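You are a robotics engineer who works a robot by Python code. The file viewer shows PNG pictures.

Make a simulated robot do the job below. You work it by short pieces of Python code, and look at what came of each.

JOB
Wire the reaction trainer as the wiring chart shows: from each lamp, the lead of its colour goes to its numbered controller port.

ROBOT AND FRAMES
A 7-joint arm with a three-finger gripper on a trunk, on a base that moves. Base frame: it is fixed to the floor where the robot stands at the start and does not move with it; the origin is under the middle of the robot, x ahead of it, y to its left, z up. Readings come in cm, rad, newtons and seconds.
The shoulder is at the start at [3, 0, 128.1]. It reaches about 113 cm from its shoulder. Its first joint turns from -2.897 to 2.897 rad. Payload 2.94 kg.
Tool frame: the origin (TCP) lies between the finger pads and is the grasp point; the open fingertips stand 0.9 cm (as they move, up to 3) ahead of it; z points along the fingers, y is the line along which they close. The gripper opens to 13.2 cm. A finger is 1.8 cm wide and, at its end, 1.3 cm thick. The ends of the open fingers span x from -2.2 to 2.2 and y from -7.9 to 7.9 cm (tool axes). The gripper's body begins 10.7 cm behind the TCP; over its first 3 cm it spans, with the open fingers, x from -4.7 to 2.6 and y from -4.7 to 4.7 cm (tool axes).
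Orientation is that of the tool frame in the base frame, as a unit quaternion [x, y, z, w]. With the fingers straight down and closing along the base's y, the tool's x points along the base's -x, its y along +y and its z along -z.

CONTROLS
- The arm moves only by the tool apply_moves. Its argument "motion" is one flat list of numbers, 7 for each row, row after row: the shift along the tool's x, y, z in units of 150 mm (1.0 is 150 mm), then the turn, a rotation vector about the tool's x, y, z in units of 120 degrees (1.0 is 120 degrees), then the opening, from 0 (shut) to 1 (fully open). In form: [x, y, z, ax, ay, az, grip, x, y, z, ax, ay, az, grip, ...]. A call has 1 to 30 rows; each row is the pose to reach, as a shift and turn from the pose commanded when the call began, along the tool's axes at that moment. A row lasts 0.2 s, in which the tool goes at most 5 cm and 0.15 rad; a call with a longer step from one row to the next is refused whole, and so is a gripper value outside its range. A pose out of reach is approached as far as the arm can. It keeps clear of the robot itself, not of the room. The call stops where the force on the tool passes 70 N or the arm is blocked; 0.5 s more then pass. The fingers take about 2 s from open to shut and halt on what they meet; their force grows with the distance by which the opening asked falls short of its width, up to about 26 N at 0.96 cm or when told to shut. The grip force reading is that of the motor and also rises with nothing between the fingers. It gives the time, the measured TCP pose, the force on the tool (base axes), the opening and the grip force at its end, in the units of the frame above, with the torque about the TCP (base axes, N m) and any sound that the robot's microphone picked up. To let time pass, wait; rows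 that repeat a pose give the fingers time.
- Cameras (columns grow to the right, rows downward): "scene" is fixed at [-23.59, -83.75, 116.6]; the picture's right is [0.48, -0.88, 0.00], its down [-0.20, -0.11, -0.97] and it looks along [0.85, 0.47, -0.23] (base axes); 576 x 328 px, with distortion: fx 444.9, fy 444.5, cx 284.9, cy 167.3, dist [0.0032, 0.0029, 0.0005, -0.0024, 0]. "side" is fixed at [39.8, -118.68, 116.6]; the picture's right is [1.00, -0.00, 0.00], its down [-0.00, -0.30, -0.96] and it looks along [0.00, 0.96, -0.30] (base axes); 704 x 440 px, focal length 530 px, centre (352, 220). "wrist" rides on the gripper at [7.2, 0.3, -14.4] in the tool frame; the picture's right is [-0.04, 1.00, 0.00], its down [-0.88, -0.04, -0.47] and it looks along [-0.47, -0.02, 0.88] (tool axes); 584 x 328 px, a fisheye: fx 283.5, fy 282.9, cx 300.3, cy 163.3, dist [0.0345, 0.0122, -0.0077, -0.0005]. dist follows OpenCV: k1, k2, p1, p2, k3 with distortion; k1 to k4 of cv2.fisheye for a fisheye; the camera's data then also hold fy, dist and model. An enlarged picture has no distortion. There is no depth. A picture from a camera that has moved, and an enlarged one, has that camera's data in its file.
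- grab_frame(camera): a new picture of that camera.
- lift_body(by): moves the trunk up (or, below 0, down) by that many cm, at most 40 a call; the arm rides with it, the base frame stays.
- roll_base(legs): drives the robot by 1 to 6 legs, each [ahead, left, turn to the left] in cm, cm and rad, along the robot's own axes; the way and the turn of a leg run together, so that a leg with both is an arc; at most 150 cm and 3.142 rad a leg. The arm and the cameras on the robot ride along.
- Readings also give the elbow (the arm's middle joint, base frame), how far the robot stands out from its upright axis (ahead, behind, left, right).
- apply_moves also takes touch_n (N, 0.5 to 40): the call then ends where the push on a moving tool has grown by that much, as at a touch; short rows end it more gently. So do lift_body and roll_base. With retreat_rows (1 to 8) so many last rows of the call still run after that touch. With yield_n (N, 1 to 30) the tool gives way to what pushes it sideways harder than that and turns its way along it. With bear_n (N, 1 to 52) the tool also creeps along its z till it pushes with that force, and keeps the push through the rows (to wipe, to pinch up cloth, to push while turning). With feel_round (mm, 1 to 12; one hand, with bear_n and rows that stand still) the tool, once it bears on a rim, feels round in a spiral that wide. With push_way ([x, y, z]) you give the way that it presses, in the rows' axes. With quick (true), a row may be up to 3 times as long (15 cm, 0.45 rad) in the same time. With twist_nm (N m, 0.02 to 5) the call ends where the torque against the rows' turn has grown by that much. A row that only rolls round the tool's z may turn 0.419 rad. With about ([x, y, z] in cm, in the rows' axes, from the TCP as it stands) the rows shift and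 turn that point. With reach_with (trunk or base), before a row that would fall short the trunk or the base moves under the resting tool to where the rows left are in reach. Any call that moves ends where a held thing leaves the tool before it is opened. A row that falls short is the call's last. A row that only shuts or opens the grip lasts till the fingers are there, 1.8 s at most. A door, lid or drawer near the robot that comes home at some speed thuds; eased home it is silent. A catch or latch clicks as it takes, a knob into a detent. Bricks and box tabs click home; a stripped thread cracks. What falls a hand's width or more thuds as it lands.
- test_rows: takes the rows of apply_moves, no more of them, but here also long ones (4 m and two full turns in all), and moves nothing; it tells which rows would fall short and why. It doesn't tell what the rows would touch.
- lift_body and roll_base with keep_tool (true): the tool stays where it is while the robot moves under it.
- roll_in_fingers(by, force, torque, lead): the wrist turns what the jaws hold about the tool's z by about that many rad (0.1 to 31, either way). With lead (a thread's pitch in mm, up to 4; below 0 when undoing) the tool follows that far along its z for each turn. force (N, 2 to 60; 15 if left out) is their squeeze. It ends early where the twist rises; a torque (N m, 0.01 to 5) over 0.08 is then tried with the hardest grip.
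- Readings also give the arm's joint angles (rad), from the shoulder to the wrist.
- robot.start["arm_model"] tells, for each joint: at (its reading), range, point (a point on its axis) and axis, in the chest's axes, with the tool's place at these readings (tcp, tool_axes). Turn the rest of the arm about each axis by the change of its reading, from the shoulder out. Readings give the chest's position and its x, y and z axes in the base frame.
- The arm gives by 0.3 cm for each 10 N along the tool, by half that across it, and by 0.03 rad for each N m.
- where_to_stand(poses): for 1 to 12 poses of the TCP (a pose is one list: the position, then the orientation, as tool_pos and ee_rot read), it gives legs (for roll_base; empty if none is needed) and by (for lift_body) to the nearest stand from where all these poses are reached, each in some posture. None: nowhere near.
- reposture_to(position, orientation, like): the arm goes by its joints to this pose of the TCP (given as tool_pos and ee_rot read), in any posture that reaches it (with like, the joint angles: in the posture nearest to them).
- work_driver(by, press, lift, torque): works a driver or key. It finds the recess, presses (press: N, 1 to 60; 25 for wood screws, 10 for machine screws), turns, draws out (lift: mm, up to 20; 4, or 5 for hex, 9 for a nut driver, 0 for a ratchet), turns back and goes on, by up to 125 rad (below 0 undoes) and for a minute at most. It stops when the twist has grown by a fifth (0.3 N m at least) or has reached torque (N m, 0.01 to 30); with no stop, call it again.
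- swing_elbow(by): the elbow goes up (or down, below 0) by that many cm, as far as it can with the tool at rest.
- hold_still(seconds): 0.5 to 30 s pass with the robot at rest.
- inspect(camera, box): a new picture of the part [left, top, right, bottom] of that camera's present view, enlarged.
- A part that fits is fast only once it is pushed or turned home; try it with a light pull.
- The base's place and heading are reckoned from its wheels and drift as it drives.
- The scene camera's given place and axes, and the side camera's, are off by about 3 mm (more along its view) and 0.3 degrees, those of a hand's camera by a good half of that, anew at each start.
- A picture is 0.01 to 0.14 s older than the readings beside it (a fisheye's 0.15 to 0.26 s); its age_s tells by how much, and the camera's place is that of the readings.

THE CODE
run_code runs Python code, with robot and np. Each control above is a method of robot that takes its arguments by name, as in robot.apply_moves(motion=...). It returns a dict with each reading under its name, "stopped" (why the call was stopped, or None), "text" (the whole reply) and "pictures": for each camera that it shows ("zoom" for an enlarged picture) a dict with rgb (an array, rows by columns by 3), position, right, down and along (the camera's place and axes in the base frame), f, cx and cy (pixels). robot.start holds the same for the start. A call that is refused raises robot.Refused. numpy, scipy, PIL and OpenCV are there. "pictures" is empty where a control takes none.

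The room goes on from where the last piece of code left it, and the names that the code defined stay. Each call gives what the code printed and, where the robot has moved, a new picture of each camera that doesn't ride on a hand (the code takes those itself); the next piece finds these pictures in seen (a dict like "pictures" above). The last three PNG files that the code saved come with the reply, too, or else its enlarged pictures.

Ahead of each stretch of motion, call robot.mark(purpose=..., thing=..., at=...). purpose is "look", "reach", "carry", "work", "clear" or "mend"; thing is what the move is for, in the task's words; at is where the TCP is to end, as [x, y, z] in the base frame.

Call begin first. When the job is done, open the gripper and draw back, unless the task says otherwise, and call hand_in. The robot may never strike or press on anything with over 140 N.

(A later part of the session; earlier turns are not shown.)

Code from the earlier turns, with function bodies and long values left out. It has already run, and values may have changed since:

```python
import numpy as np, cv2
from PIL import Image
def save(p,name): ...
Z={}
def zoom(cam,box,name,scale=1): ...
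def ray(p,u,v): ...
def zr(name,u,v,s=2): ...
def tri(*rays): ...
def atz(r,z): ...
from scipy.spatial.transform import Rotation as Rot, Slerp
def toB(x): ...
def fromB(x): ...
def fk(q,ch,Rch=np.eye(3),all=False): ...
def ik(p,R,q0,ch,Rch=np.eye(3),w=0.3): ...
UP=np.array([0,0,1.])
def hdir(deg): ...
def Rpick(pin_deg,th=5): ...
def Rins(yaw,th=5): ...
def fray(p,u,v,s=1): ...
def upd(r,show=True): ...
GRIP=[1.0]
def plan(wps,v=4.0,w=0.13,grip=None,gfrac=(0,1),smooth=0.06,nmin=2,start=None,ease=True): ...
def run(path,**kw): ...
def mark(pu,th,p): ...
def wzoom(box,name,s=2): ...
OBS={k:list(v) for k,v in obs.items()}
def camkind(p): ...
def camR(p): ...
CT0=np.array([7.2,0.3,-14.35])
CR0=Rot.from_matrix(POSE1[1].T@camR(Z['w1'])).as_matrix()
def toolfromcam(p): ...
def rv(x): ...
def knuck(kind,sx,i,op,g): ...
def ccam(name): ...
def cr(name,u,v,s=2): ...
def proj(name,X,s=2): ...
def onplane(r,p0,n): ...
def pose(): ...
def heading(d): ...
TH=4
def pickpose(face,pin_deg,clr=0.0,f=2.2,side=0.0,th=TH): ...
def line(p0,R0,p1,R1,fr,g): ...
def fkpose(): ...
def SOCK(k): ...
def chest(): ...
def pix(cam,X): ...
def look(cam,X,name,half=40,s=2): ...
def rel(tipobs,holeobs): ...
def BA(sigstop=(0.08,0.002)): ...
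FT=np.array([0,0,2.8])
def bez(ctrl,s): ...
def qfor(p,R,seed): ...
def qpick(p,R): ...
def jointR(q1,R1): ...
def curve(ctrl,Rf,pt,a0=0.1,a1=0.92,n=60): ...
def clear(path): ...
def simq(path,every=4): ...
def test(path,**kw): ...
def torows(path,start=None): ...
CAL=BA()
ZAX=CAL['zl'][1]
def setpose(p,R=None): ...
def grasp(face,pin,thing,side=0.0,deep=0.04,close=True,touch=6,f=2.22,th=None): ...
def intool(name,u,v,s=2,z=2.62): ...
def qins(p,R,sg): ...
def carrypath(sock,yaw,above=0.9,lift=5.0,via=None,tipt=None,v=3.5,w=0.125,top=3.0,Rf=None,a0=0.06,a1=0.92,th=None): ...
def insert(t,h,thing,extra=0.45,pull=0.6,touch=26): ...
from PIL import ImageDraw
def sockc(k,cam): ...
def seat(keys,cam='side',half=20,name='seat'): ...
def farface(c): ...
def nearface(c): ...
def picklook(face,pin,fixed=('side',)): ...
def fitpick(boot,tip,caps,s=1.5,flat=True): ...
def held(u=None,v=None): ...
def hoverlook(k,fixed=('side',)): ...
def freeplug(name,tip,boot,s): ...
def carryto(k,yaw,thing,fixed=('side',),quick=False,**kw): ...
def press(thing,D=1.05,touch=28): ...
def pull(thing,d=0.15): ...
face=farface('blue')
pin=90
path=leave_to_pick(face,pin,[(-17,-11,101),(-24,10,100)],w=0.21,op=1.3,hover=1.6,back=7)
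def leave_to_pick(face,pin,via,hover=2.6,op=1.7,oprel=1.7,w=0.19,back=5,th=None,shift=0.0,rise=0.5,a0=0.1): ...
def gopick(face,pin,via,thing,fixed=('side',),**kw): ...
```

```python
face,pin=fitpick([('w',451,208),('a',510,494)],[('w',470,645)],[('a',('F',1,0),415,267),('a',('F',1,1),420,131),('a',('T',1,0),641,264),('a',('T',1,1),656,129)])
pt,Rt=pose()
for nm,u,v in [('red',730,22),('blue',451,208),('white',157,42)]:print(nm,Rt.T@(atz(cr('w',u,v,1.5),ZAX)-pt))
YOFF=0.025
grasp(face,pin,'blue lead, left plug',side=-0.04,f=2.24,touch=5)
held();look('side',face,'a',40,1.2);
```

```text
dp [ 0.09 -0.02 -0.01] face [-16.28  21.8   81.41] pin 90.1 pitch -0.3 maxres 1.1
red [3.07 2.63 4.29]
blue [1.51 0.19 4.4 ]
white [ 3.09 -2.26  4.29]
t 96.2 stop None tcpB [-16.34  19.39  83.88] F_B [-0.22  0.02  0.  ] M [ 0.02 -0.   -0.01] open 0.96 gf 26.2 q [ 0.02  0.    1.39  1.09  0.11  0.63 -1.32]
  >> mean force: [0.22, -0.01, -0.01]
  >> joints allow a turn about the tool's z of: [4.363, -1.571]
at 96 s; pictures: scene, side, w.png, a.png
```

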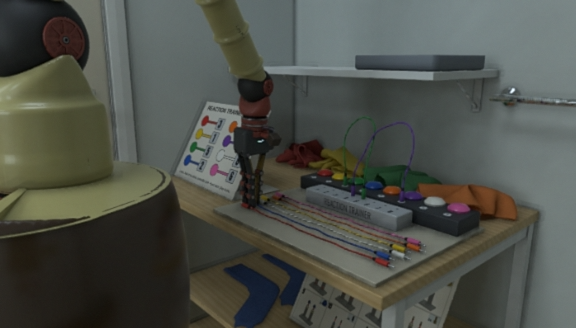

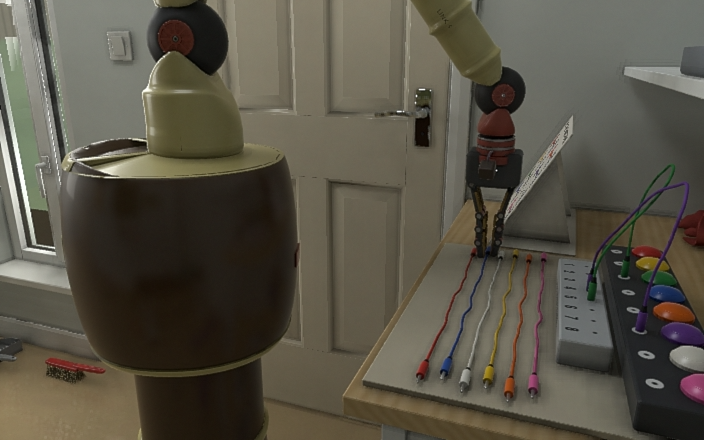

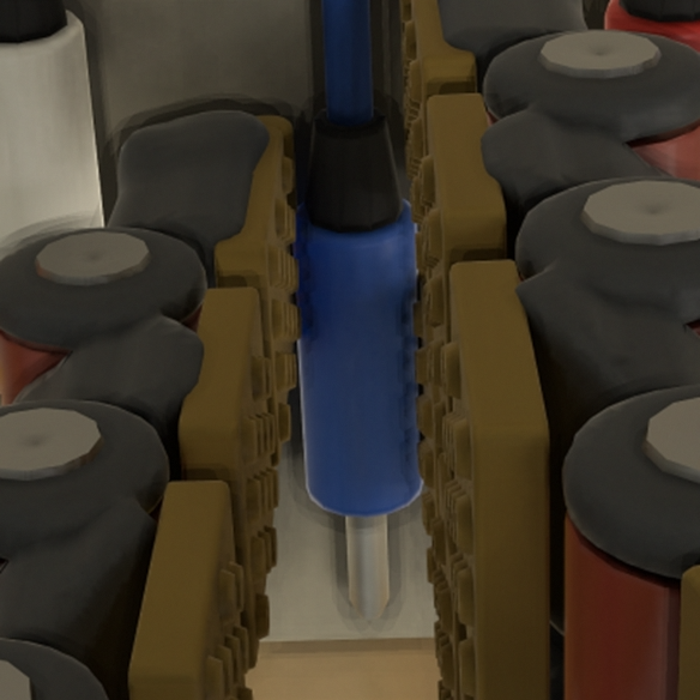

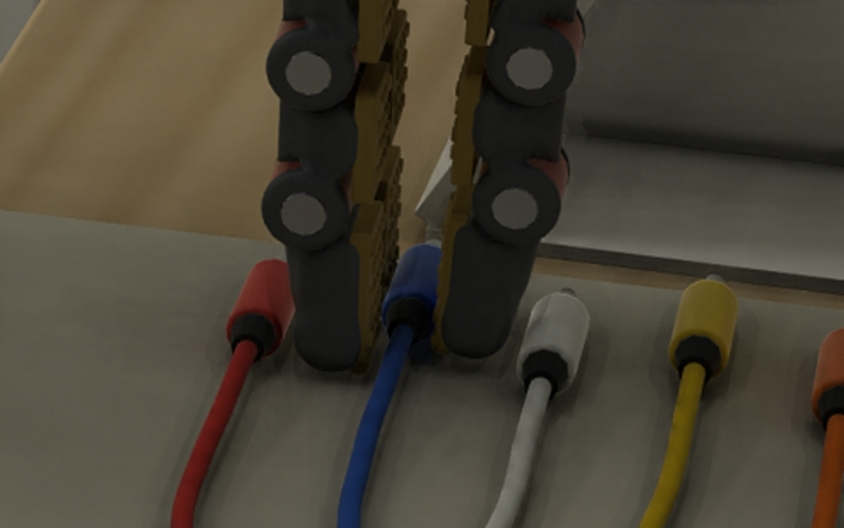

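```python
DONE=['P5','L_green','P4','L_purple']
def boxd(X,lo,hi): return np.linalg.norm(np.maximum(np.maximum(np.array(lo)-X,X-np.array(hi)),0),axis=1)
def plugclear(path,skip=()):
    out={}
    for k in DONE:
        if k in skip:continue
        hs=np.arange(0.2,6.6,0.3);rad=np.where(hs<2.7,.5,np.where(hs<3.4,.35,.17));X=SOCK(k)+np.outer(hs,UP);best=(99,0)
        for i in range(len(path)):
          for a in((0,.5) if i<len(path)-1 else (0,)):
            p,R,g=path[i]
            if a:p=(p+path[i+1][0])/2;R=Slerp([0,1],Rot.from_matrix([R,path[i+1][1]]))(.5).as_matrix()
            Y=(X-p)@R;h=max(g*13.2,1.0)/2
            d=np.min([boxd(Y,[-2.2,h,0.7],[2.2,h+1.35,2.85]),boxd(Y,[-.9,-h-1.35,0.7],[.9,-h,2.85]),boxd(Y,[-2.3,h,-6.3],[2.3,h+2.12,.7]),boxd(Y,[-1,-h-2.12,-6.3],[1,-h,.7]),boxd(Y,[-2.3,-3.6,-10.7],[2.3,3.6,-6.3]),boxd(Y,[-4.7,-4.7,-18],[2.7,4.7,-10.7])],axis=0)-rad
            if d.min()<best[0]:best=(round(d.min(),2),i)
        if best[0]<2.5:out[k]=best
    print('plug clearance',out)
print('tip now',intool('w',368,606,1.2))
TIPT=np.array([-3.55,-0.02,2.66])
path=carrypath(SOCK('L_blue'),-28,via=[(-12,13,92),(-1,5.6,89)],top=1.6,a1=0.8,above=0.95)
clear(path);plugclear(path);r=test(path)
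for p,R,g in path[-9:]:print(toB(p+R@TIPT))
```

```text
tip now [-3.66 -0.01  2.62]
rows 19 clearance floor 1.0 chart 4.7 shelf 20.2
plug clearance {'L_green': (np.float64(2.23), 18), 'P4': (np.float64(0.38), 18)}
test: every row is in reach
[-6.4  10.67 89.53]
[-5.07  9.45 89.43]
[-3.68  8.24 89.26]
[-2.24  7.05 89.03]
[-0.74  5.86 88.71]
[ 0.87  4.66 88.28]
[ 2.84  3.26 87.57]
[ 4.45  2.18 86.48]
[ 4.93  1.88 85.52]
at 96 s; pictures: scene, side
```

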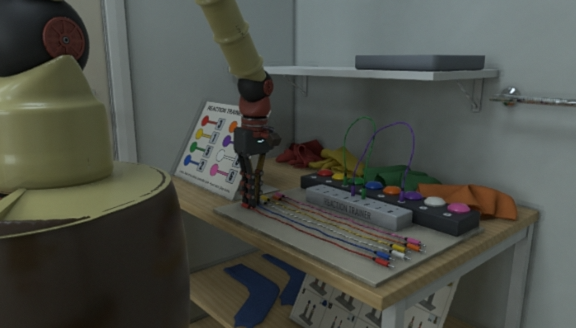

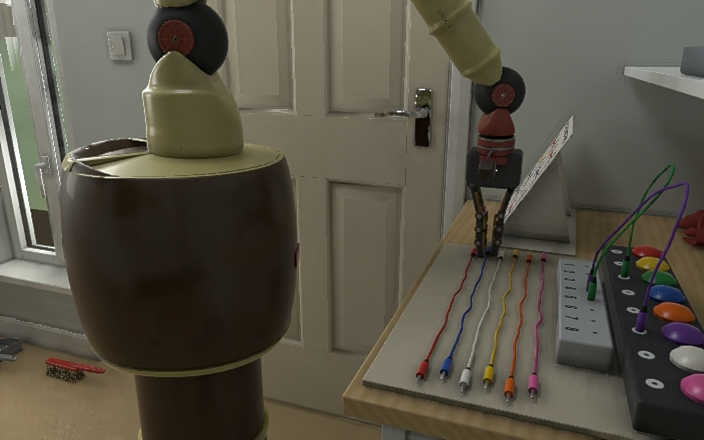

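```python
carryto('L_blue',-28,'blue lead to blue lamp',fixed=('side','scene'),via=[(-12,13,91),(-1,5.8,87.3)],top=1.1,a1=0.8,above=0.95)
```

```text
rows 19 clearance floor 0.9 chart 4.7 shelf 20.4
test: every row is in reach
t 100.5 stop None tcpB [ 2.85  3.17 89.38] F_B [-0.01  0.32  0.2 ] M [-0.01  0.02  0.01] open 0.96 gf 26.2 q [ 0.03  0.33  1.65  0.74 -2.26  1.23 -0.31]
  >> joints allow a turn about the tool's z of: [3.316, -2.793]
at 101 s; pictures: scene, side, a.png, b.png, w.png
```

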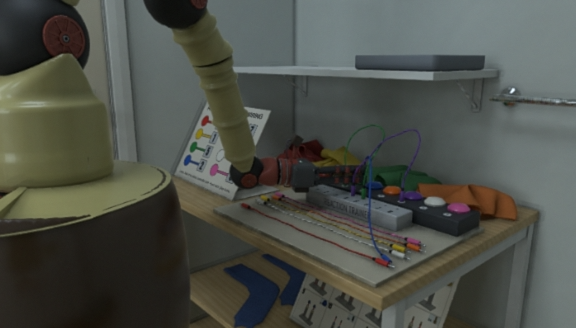

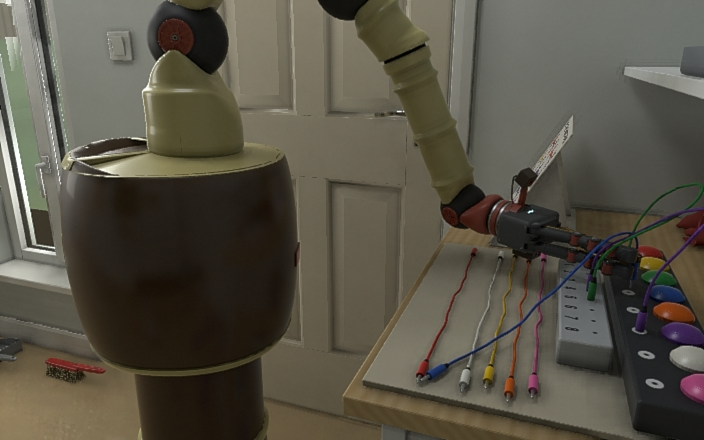

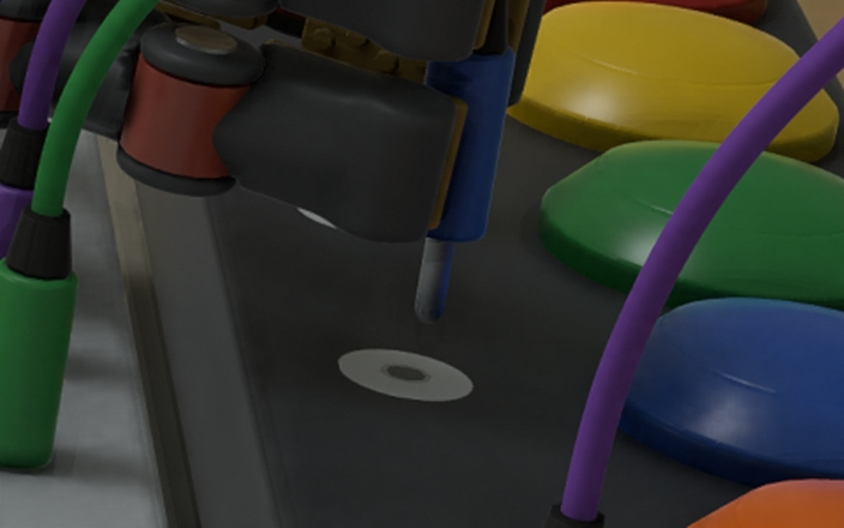

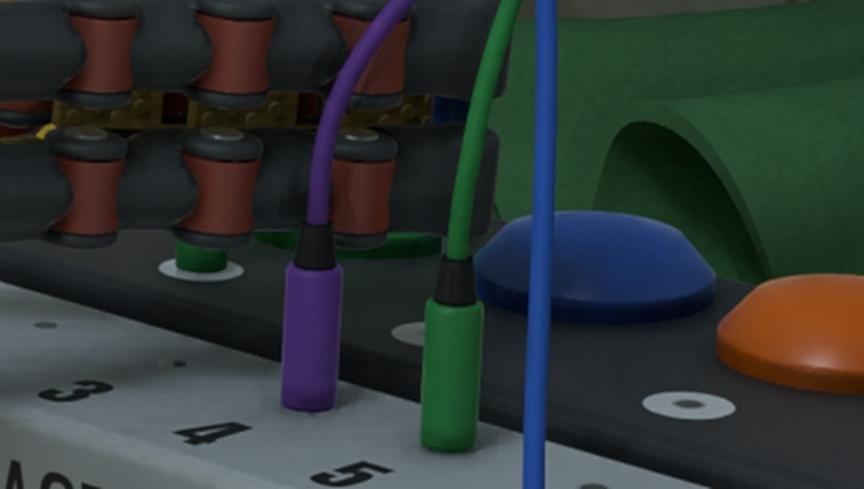

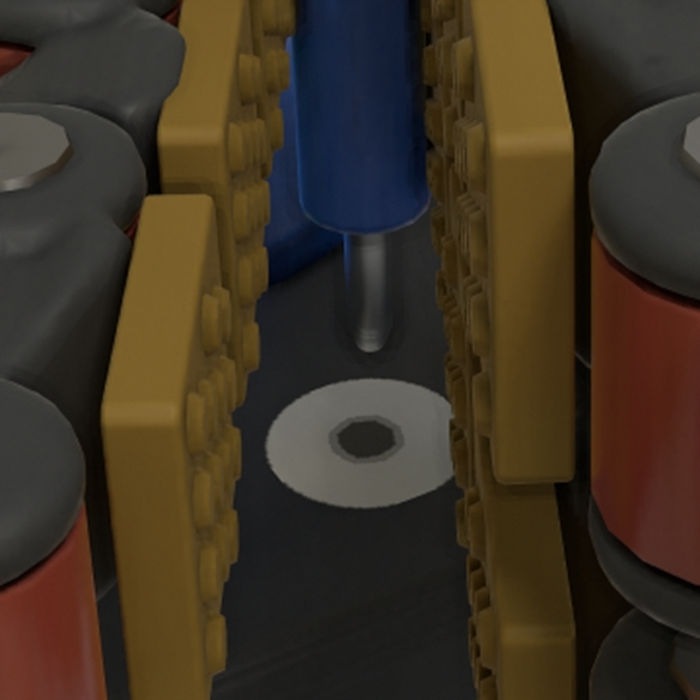

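```python
t,h=rel([('a',430,307,1.2),('w',369,333,1.2)],[('a',405,373,1.2),('w',366,438,1.2)])
if np.linalg.norm((h-t)[:2])<0.4:
    insert(t,h,'blue plug into blue lamp socket',extra=0.68,pull=0.95,touch=30)
    seat(['L_blue']);look('side',fromB([-17,-21,81.5]),'a',40,1.5);look('scene',fromB([-17,-21,81.5]),'b',32,1.5)
```

```text
tip [ 5.01  1.77 85.53] [0.1 0.1] hole [ 4.9   1.87 84.54] [0.04 0.04] hole-tip [-0.11  0.1  -0.98]
tip in tool [-3.59 -0.06  2.71] D 2.96
t 105.1 stop None tcpB [ 2.67  3.   87.08] F_B [ 0.41  0.05 -4.7 ] M [-0.02  0.03  0.  ] open 0.96 gf 25.8 q [ 0.03  0.42  1.6   0.75 -2.26  1.25 -0.28]
  >> mean force: [-0.28, -0.26, -2.37]
  >> joints allow a turn about the tool's z of: [3.316, -2.793]
  >> heard: snap
went [-0.08 -0.03 -2.21] home at -2.28
at 105 s; pictures: scene, side, seat.png, a.png, b.png
```

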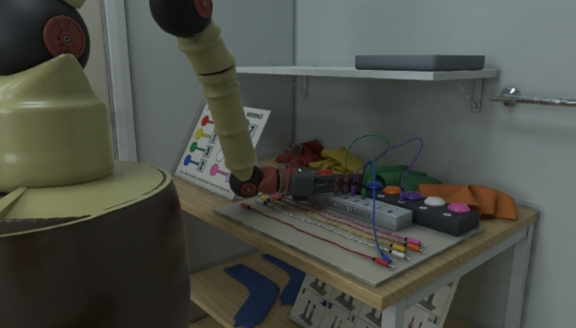

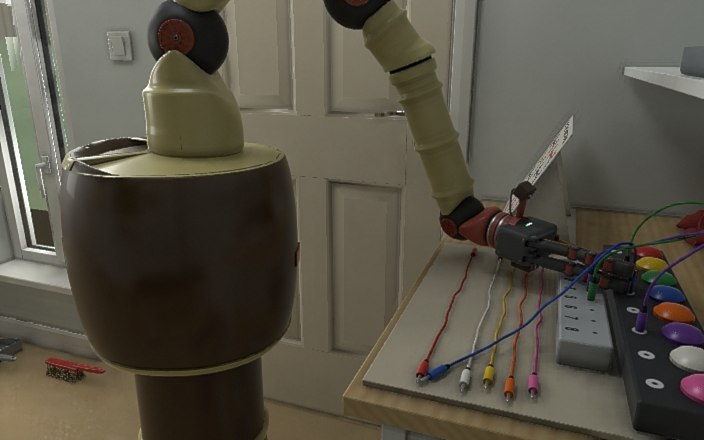

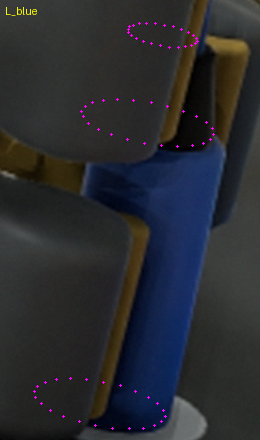

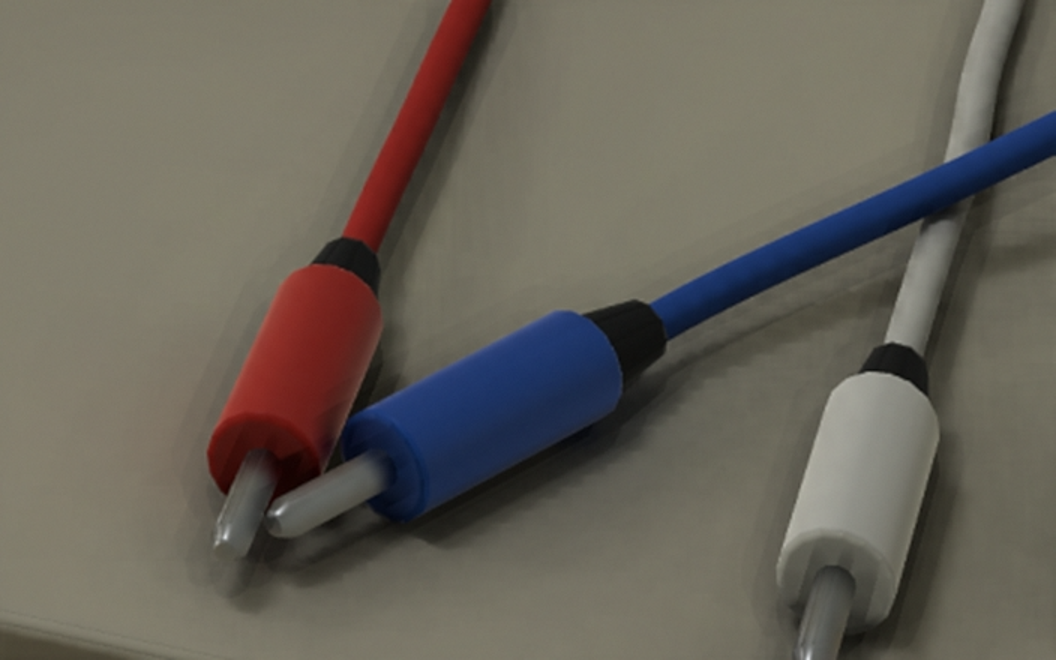

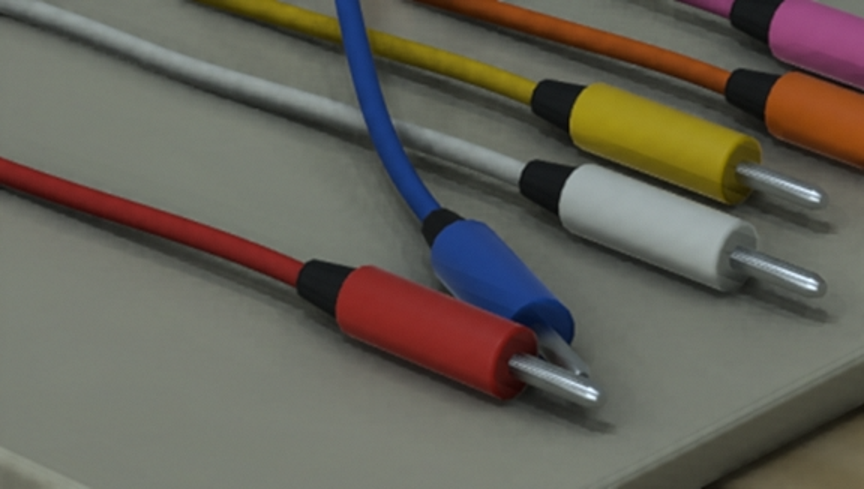

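```python
DONE.append('L_blue')
def two(a,b): 
    x,e=tri(cr('a',*a,1.5),cr('b',*b,1.5));return x
PLUGS={'blue':(two((659,320),(433,217)),two((286,519),(583,377))),'red':(two((360,248),(301,273)),two((231,540),(591,395))),'white':(two((903,350),(523,176)),CAL['pts']['nt_white']),'yellow':(CAL['pts']['nb_yellow'],CAL['pts']['nt_yellow'])}
for k,(b,t) in PLUGS.items():print(k,toB(b),toB(t),np.linalg.norm(t-b).round(2),heading(t-b).round(1))
def plugpts(b,t,cable=4):
    a=(t-b)/np.linalg.norm(t-b);s=np.arange(-cable,4.7,0.1);r=np.where(s<0,.17,np.where(s<.8,.26+s*.14,np.where(s<3.4,.5,.17)))
    n=np.cross(UP,a);X=b+np.outer(s,a);return np.r_[X+np.outer(r,n),X-np.outer(r,n),X][:,:2]
def rrect(Y,x0,x1,y0,y1,r=0.3):
    q=np.abs(Y-[(x0+x1)/2,(y0+y1)/2])-[(x1-x0)/2-r,(y1-y0)/2-r];return np.linalg.norm(np.maximum(q,0),axis=1)+np.minimum(q.max(1),0)-r
def foot(c,pin,op,pts):
    x=-hdir(pin)[:2];y=np.cross(-UP,-hdir(pin))[:2];Y=np.c_[(pts-c[:2])@x,(pts-c[:2])@y];h=op/2
    return min(rrect(Y,-.9,.9,-h-1.33,-h).min(),rrect(Y,.4,2.2,h,h+1.33).min(),rrect(Y,-2.2,-.4,h,h+1.33).min())
def footmap(own,cands,name='map'):
    S=55;c0=toB((PLUGS[own][0]+PLUGS[own][1])/2);im=Image.new('RGB',(660,660),(170,170,160));d=ImageDraw.Draw(im)
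    def P(X):b=toB(np.r_[X[:2],0])-c0;return(330+b[0]*S,330-b[1]*S)
    for k,(b,t) in PLUGS.items():
        for X in plugpts(b,t):x,y=P(X);d.ellipse([x-2,y-2,x+2,y+2],fill=k)
    for (c,pin,op),col in zip(cands,['black','green','cyan']):
        x=-hdir(pin);y=np.cross(-UP,x);h=op/2
        for x0,x1,y0,y1 in[(-.9,.9,-h-1.33,-h),(.4,2.2,h,h+1.33),(-2.2,-.4,h,h+1.33)]:d.polygon([P(c+x*a+y*b) for a,b in[(x0,y0),(x1,y0),(x1,y1),(x0,y1)]],outline=col)
    im.save(name+'.png')
def search(own,fs=(2.24,),ops=(1.25,1.4,1.6,1.8,2.0,2.3)):
    b,t=PLUGS[own];a=(t-b)/np.linalg.norm(t-b);face=b+a*3.38;po=plugpts(b,t,1.5);pn=np.concatenate([plugpts(*v) for k,v in PLUGS.items() if k!=own]);out=[]
    for f in fs:
      best=[]
      for dp in np.arange(-24,25,3):
        for op in ops:
            for s in np.arange(-.8,.81,.05):
                pin=heading(a)+dp;c=face-a*f+s*np.cross(-UP,-hdir(pin));o=foot(c,pin,op,po)
                if o>0.06:best.append((round(foot(c,pin,op,pn),2),round(o,2),int(dp),op,round(s,2),f))
      best.sort(reverse=True);out.append(best[0]);print([tuple(float(v) for v in x) for x in best[:3]])
    return out
o=search('blue',fs=(2.0,2.24,2.6,3.0,3.4))
b,t=PLUGS['blue'];a=(t-b)/np.linalg.norm(t-b);face=b+a*3.38
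footmap('blue',[(face-a*2.24,heading(a),1.25)]+[(face-a*x[5]+x[4]*np.cross(-UP,-hdir(heading(a)+x[2])),heading(a)+x[2],x[3]) for x in(o[1],o[3])])
```

```text
blue [-16.04 -20.28  81.44] [-18.48 -24.49  81.44] 4.86 -120.0
red [-18.81 -20.17  81.46] [-18.85 -24.89  81.43] 4.73 -90.6
white [-13.91 -20.17  81.46] [-13.88 -25.    81.43] 4.83 -89.7
yellow [-11.46 -18.74  81.44] [-11.43 -23.38  81.43] 4.64 -89.6
[(-0.37, 0.1, 0.0, 1.4, 0.1, 2.0), (-0.37, 0.08, 0.0, 1.25, 0.05, 2.0), (-0.39, 0.13, 0.0, 1.25, 0.0, 2.0)]
[(-0.3, 0.15, 0.0, 1.4, -0.05, 2.24), (-0.3, 0.13, 0.0, 1.25, 0.0, 2.24), (-0.3, 0.08, 0.0, 1.25, -0.05, 2.24)]
[(-0.14, 0.09, 6.0, 1.25, -0.1, 2.6), (-0.19, 0.11, 6.0, 1.25, -0.05, 2.6), (-0.19, 0.06, 3.0, 1.25, -0.1, 2.6)]
[(-0.27, 0.06, 9.0, 1.25, -0.1, 3.0), (-0.28, 0.09, 9.0, 1.6, -0.25, 3.0), (-0.28, 0.09, 9.0, 1.4, -0.15, 3.0)]
[(-0.39, 0.08, 12.0, 2.0, -0.45, 3.4), (-0.39, 0.08, 12.0, 1.8, -0.35, 3.4), (-0.39, 0.08, 12.0, 1.6, -0.25, 3.4)]
at 105 s; pictures: map.png
```

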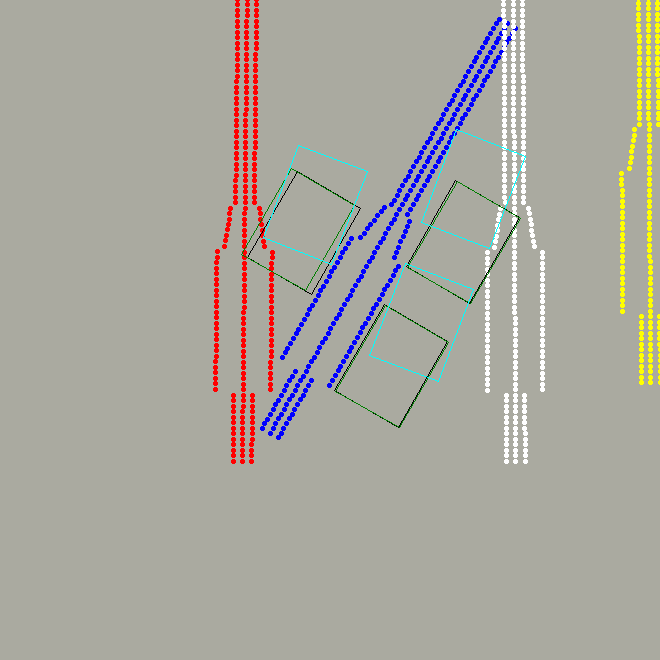

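```python
pin=heading(a)+6
path=leave_to_pick(face-a*0.36,pin,[(-15,12,101),(-25,-10,101)],w=0.2,op=1.28,oprel=1.6,hover=1.9,back=8,shift=-1.2,rise=0.3,a0=0.14)
clear(path);plugclear(path,skip=['L_blue']);r=test(path)
if 'every row' in r['text']:
    mark('reach','blue lead, right plug',path[-1][0]);run(path,quick=True);picklook(face,pin)
```

```text
rows 29 clearance floor -0.0 chart 8.9 shelf 23.2
plug clearance {'L_green': (np.float64(1.84), 1), 'P4': (np.float64(-0.09), 0)}
test: every row is in reach
t 112.5 stop None tcpB [-16.54 -20.52  85.79] F_B [-0.87  0.32 -0.1 ] M [ 0.01 -0.02  0.03] open 1.27 gf 0.1 q [ 0.73 -0.12  1.62  0.83 -0.09  0.8   1.68]
  >> joints allow a turn about the tool's z of: [1.222, -4.712]
at 113 s; pictures: scene, side, a.png, w.png
```

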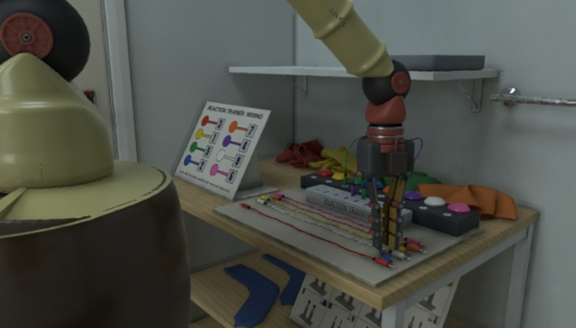

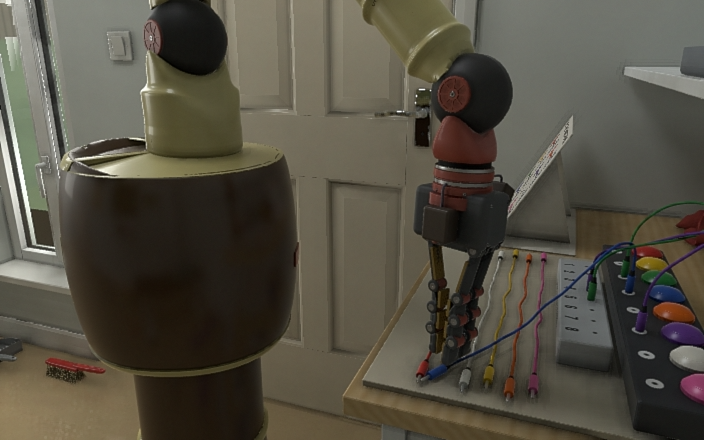

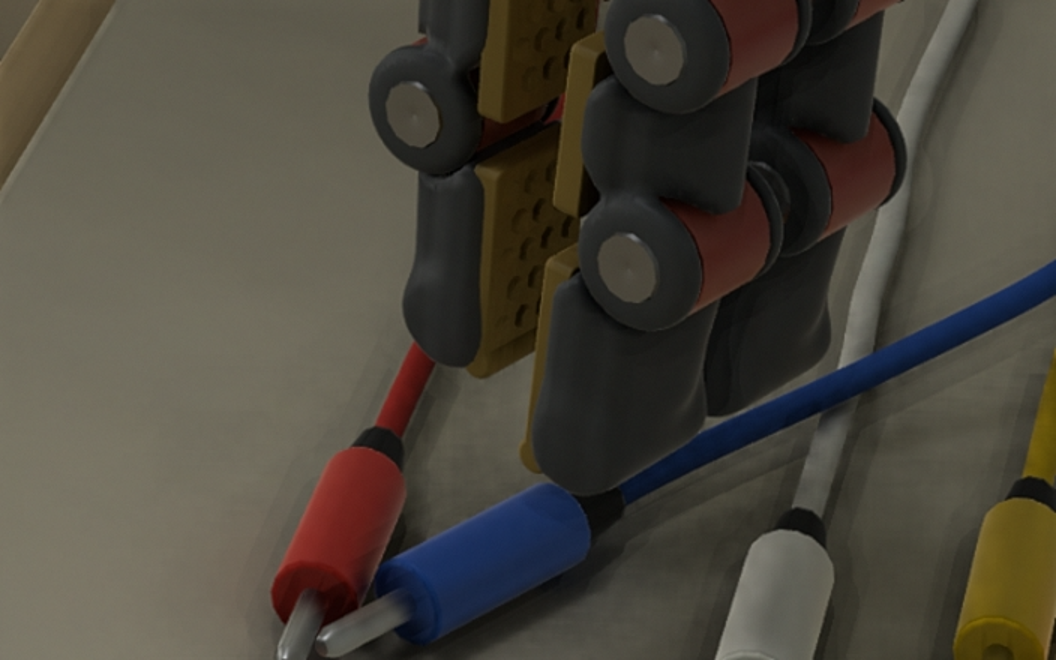

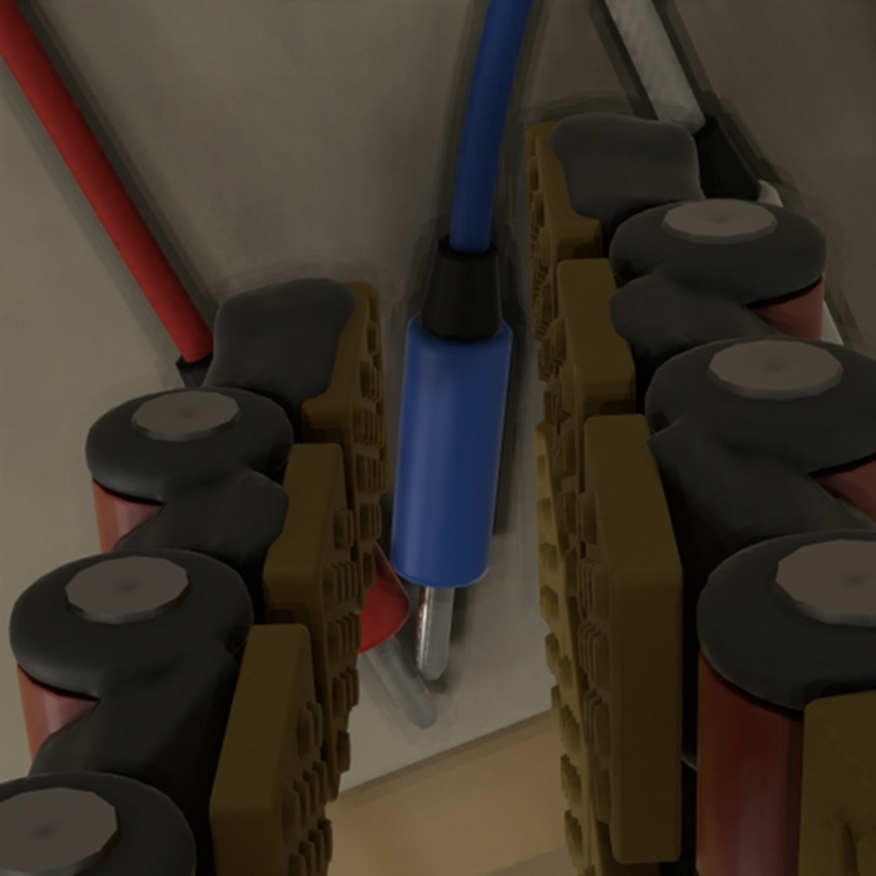

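```python
face,ppin=fitpick([('w',470,247),('a',619,496)],[('w',432,665),('a',331,641)],[('a',('F',-1,0),627,267),('a',('T',-1,0),412,114),('a',('F',-1,1),654,49)])
def wpt(u,v,s=1.5,z=None):
    pt,Rt=pose();p=Z['w'];o=pt+Rt@(CT0+CAL['wrist'][:3]);d=Rt@CR0@rv(CAL['wrist'][3:])@np.array([((u+.5)/s-.5-p['cx'])/p['f'],((v+.5)/s-.5-p['cy'])/p['f'],1]);return atz((o,d),ZAX if z is None else z)
a=hdir(ppin);PLUGS['blue']=(face-3.38*a,face+1.28*a)
print('red boot',toB(wpt(199,356)),'tip',toB(wpt(423,713)),'white boot',toB(wpt(688,124)),'cable',toB(wpt(495,60,z=ZAX+.1)),toB(face-5*a))
best=[]
po=plugpts(*PLUGS['blue'],1.5);pr_=plugpts(*PLUGS['red']);pw_=plugpts(*PLUGS['white'])
for f in np.arange(2.3,2.9,.1):
    for dp in np.arange(2,11,1):
        for s in np.arange(-.25,.11,.025):
            c=face-a*f+s*np.cross(-UP,-hdir(ppin+dp));o=foot(c,ppin+dp,1.27,po)
            if o>0.04:best.append((min(foot(c,ppin+dp,1.27,pr_),foot(c,ppin+dp,1.27,pw_)),foot(c,ppin+dp,1.27,pr_),foot(c,ppin+dp,1.27,pw_),o,f,dp,s))
best.sort(reverse=True);print(np.array(best[:5]))
```

```text
dp [0.09 0.02 0.04] face [-17.85 -23.3   81.43] pin -121.2 pitch -0.2 maxres 2.9
red boot [-18.91 -20.29  81.44] tip [-18.87 -24.88  81.44] white boot [-13.94 -20.22  81.44] cable [-15.2  -18.92  81.54] [-15.27 -19.03  81.43]
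[[-0.13 -0.13 -0.13  0.07  2.8   7.   -0.15]
 [-0.14 -0.12 -0.14  0.06  2.8   9.   -0.1 ]
 [-0.14 -0.14 -0.12  0.04  2.8   8.   -0.15]
 [-0.14 -0.12 -0.14  0.07  2.8   8.   -0.13]
 [-0.14 -0.14 -0.14  0.1   2.7   6.   -0.1 ]]
at 113 s; pictures: none, as the robot has not moved
```

```python
def grasp2(land,fin,thing,touch=8):
    p0,R0=pose();(pg,Rg),(pf,Rf_)=land,fin;g=GRIP[0];H=p0[2]-pg[2];n=max(2,int(np.ceil((H-1.2)/0.48)))
    path=[(p0+np.r_[(pg-p0)[:2]*min(1,(i+1)/n*1.3),-(H-1.2)*(i+1)/n],Slerp([0,1],Rot.from_matrix([R0,Rg]))(min(1,(i+1)/n*1.3)).as_matrix(),g) for i in range(n)]
    path+=[(pg+UP*h,Rg,g) for h in(.85,.6,.4,.22,.08)]+line(pg,Rg,pf,Rf_,[.5,1,1],g)+[(pf,Rf_,0.),(pf,Rf_,0.)]
    mark('reach',thing,pf);r=run(path,touch_n=touch)
    if r['stopped']:GRIP[0]=g
    return r
land=pickpose(face-a*0.41,ppin+6,clr=0.03,f=2.24,side=YOFF-0.1+2.24*np.sin(np.radians(6))*0)
# place the finger middle exactly as searched
def pickmid(c,pin,clr): return pickpose(c,pin,clr=clr,f=0.0,side=YOFF)
yv=lambda pin:np.cross(-UP,-hdir(pin))
land=pickmid(face-a*2.65-0.1*yv(ppin+6),ppin+6,0.03);fin=pickmid(face-a*2.32-0.04*yv(ppin+3),ppin+3,-0.04)
grasp2(land,fin,'blue lead, right plug')
held();look('side',face-a*2,'a',40,1.2);
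```

```text
t 115.9 stop None tcpB [-16.6  -21.14  83.89] F_B [-1.4   0.33  0.9 ] M [-0.03 -0.03  0.  ] open 0.96 gf 25.9 q [ 0.74 -0.06  1.62  0.81 -0.09  0.79  1.75]
  >> mean force: [0.2, 0.28, 1.44]
  >> joints allow a turn about the tool's z of: [1.222, -4.712]
at 116 s; pictures: scene, side, w.png, a.png
```

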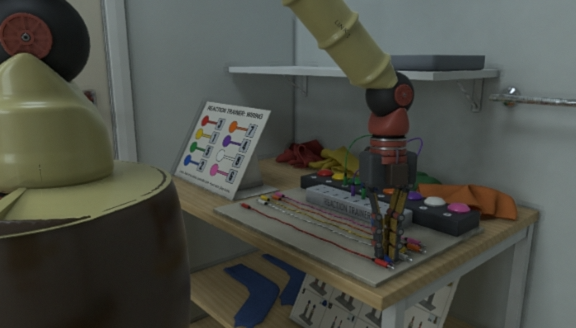

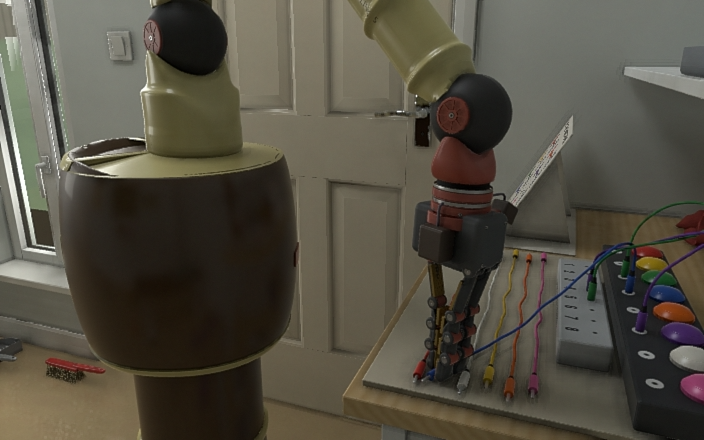

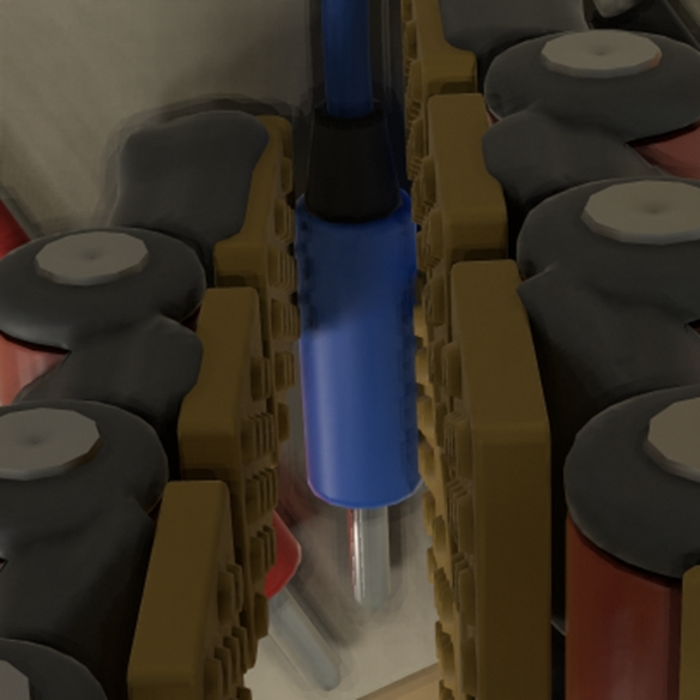

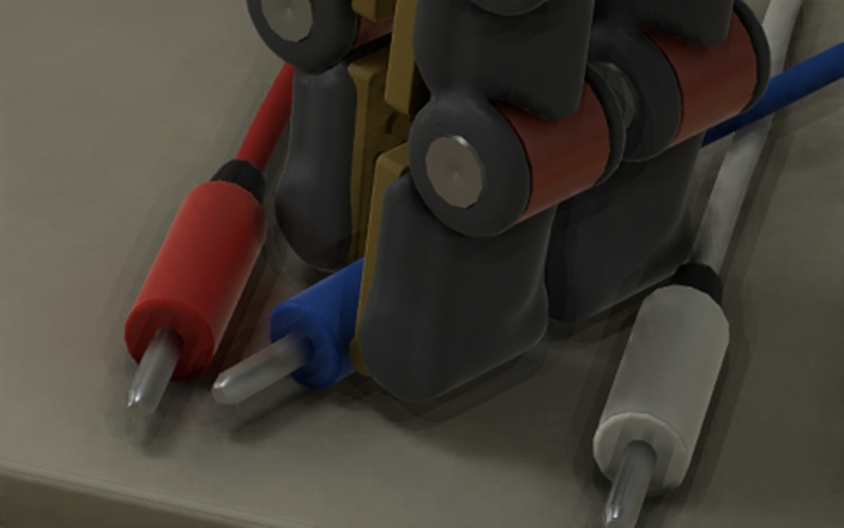

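```python
print('tip now',intool('w',372,597,1.2))
TIPT=np.array([-3.52,0.02,2.66])
kw=dict(via=[(-13,-4,92),(-6,5.5,90)],top=1.8,a1=0.85,above=0.95)
path=carrypath(SOCK('P2'),20,**kw);plugclear(path)
carryto('P2',20,'blue lead to port 2',fixed=('side','scene'),**kw)
```

```text
tip now [-3.56  0.03  2.62]
plug clearance {}
rows 17 clearance floor 1.0 chart 17.1 shelf 99.0
test: every row is in reach
t 119.9 stop None tcpB [-2.54  6.46 89.1 ] F_B [-0.5   0.77 -1.5 ] M [ 0.01  0.   -0.01] open 1.0 gf 25.8 q [0.44 0.25 1.56 1.17 2.7  1.35 0.07]
  >> joints allow a turn about the tool's z of: [2.967, -2.967]
at 120 s; pictures: scene, side, a.png, b.png, w.png
```

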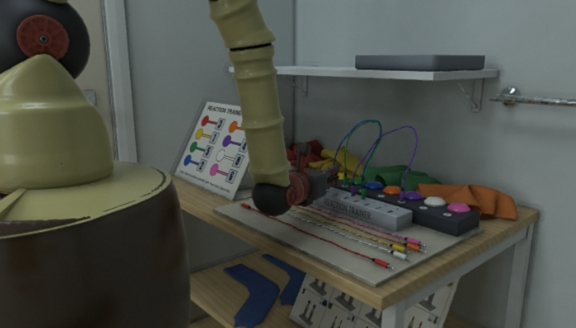

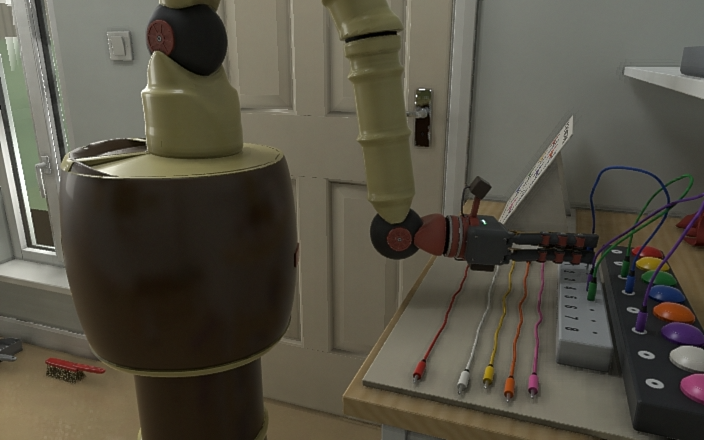

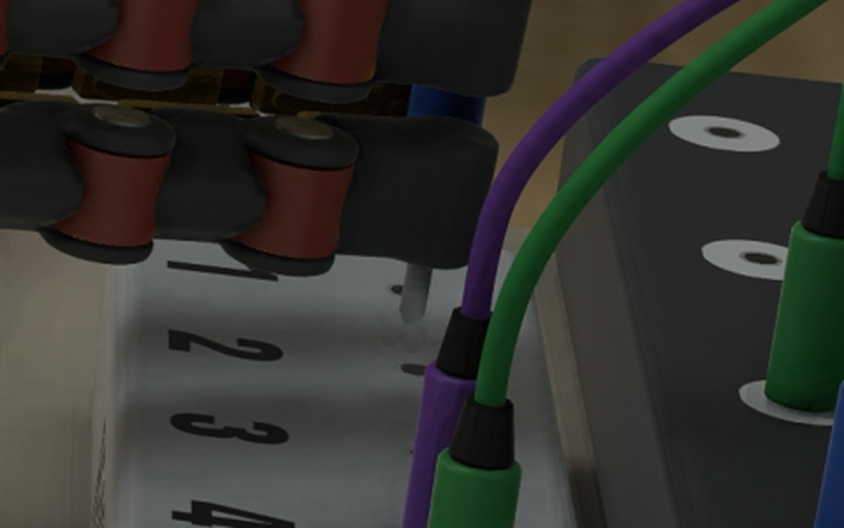

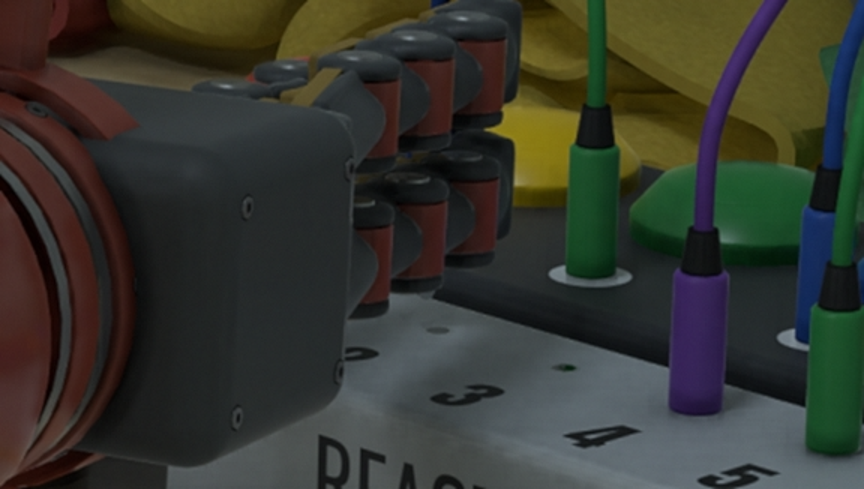

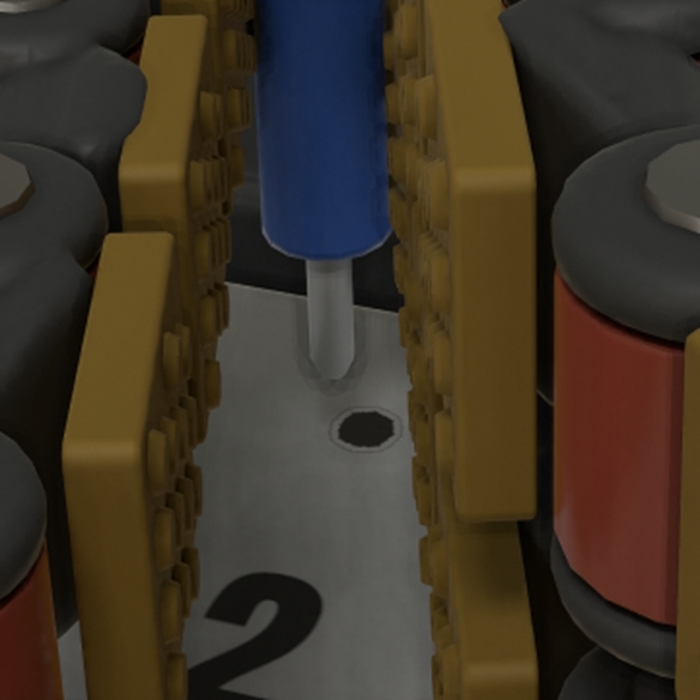

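```python
def sideobs(k): return [(a[0],a[1],a[2],2) for a in OBS[k] if camkind(Z[a[0]])=='side'][0]
def sceneobs(k): return [(a[0],a[1],a[2],2) for a in OBS[k] if camkind(Z[a[0]])=='scene'][0]
t,h=rel([('a',413,310,1.2),('w',332,360,1.2)],[sideobs('P2'),('w',366,429,1.2)])
def insert(t,h,thing,extra=0.68,pull=0.97,touch=30):
    p0,R0=pose();d=h-t;lat=np.r_[d[:2],0];H=-d[2];D=H+1.3+extra
    print('tip in tool',R0.T@(t-p0),'D',round(D,2))
    pre=max(H-0.38,0.1);n0=2 if np.linalg.norm(lat)<0.2 else 3;zs=list(np.linspace(0,pre,n0+1)[1:])+list(np.arange(pre+0.17,D-0.05,0.2))+[D,D]
    path=[(p0+lat*min(1,dz/pre*1.5)-UP*dz,R0,0.0) for dz in zs]
    path+=[(p0+lat-UP*(D-u),R0,0.0) for u in(pull*.45,pull*.8,pull,pull,pull)]
    mark('work',thing,path[-1][0]);r=run(path,touch_n=touch);return r
if np.linalg.norm((h-t)[:2])<0.45:
    insert(t,h,'blue plug into port 2')
    look('wrist',SOCK('P2')+UP*1.2,'w',36,1.0);look('side',fromB([-16,-21,81.5]),'a',50,1.5)
```

```text
tip [-0.32  7.12 85.38] [0.04 0.04] hole [-0.16  6.91 84.59] [0. 0.] hole-tip [ 0.16 -0.2  -0.79]
tip in tool [-3.55 -0.01  2.71] D 2.77
t 124.4 stop None tcpB [-2.32  6.26 87.07] F_B [ 1.4   0.53 -7.  ] M [-0.02  0.08 -0.01] open 1.0 gf 26.4 q [0.45 0.39 1.46 1.2  2.7  1.4  0.04]
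  >> mean force: [0.42, 0.16, -5.36]
  >> joints allow a turn about the tool's z of: [2.967, -2.967]
  >> heard: snap
at 124 s; pictures: scene, side, w.png, a.png
```

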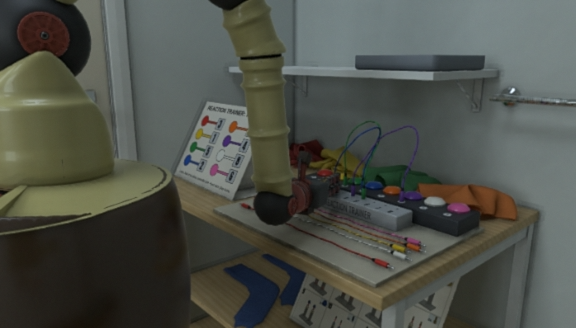

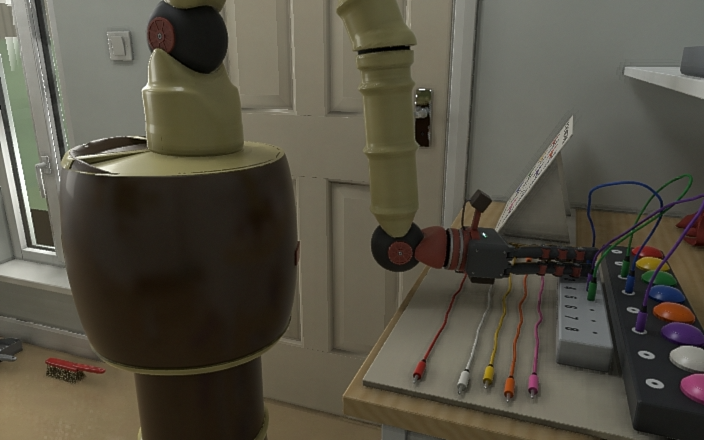

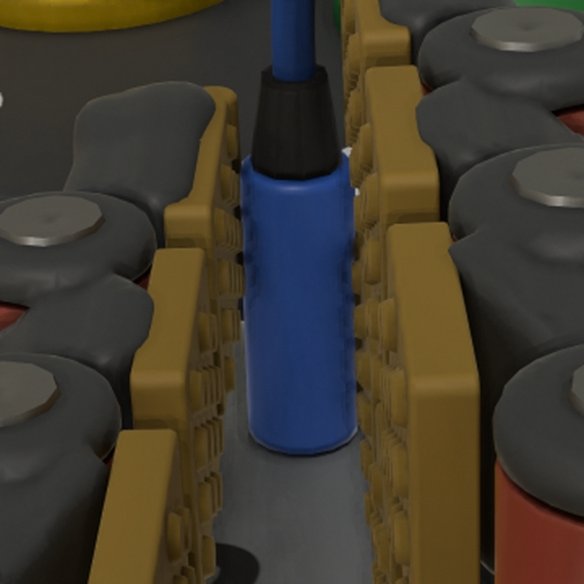

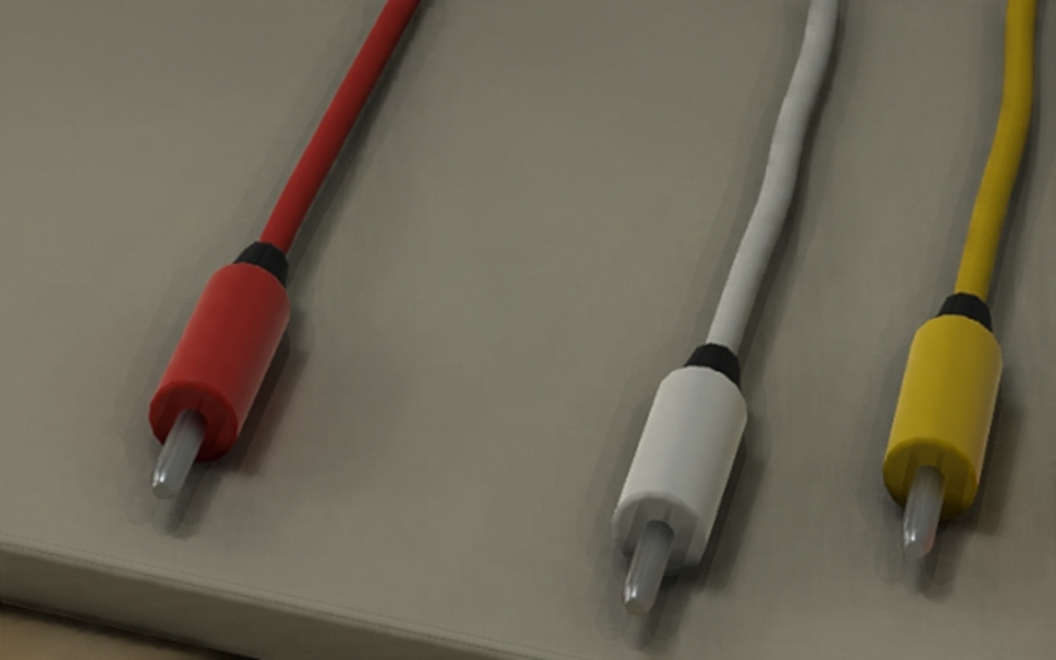

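```python
DONE.append('P2')
face,pin=freeplug('a',(165,484),(273,253),1.5)
path=leave_to_pick(face,pin,[(-13,-6,95)],w=0.135,op=1.7,hover=2.2,back=6);plugclear(path,skip=['P2'])
gopick(face,pin,[(-13,-6,95)],'red lead, right plug',w=0.135,op=1.7,hover=2.2,back=6)
```

```text
tip [-19.17 -25.09  81.44] boot [-19.1  -20.27  81.44] len 4.82 pin -90.9
plug clearance {'P4': (np.float64(2.46), 0)}
rows 22 clearance floor -0.1 chart 17.2 shelf 99.0
test: every row is in reach
t 130.6 stop None tcpB [-18.94 -21.36  86.15] F_B [ 0.04 -0.09  0.5 ] M [-0.05 -0.04  0.03] open 1.69 gf 0.0 q [ 0.77  0.13  1.03  1.45 -0.12  0.5   1.28]
  >> joints allow a turn about the tool's z of: [1.745, -4.189]
at 131 s; pictures: scene, side, a.png, w.png
```

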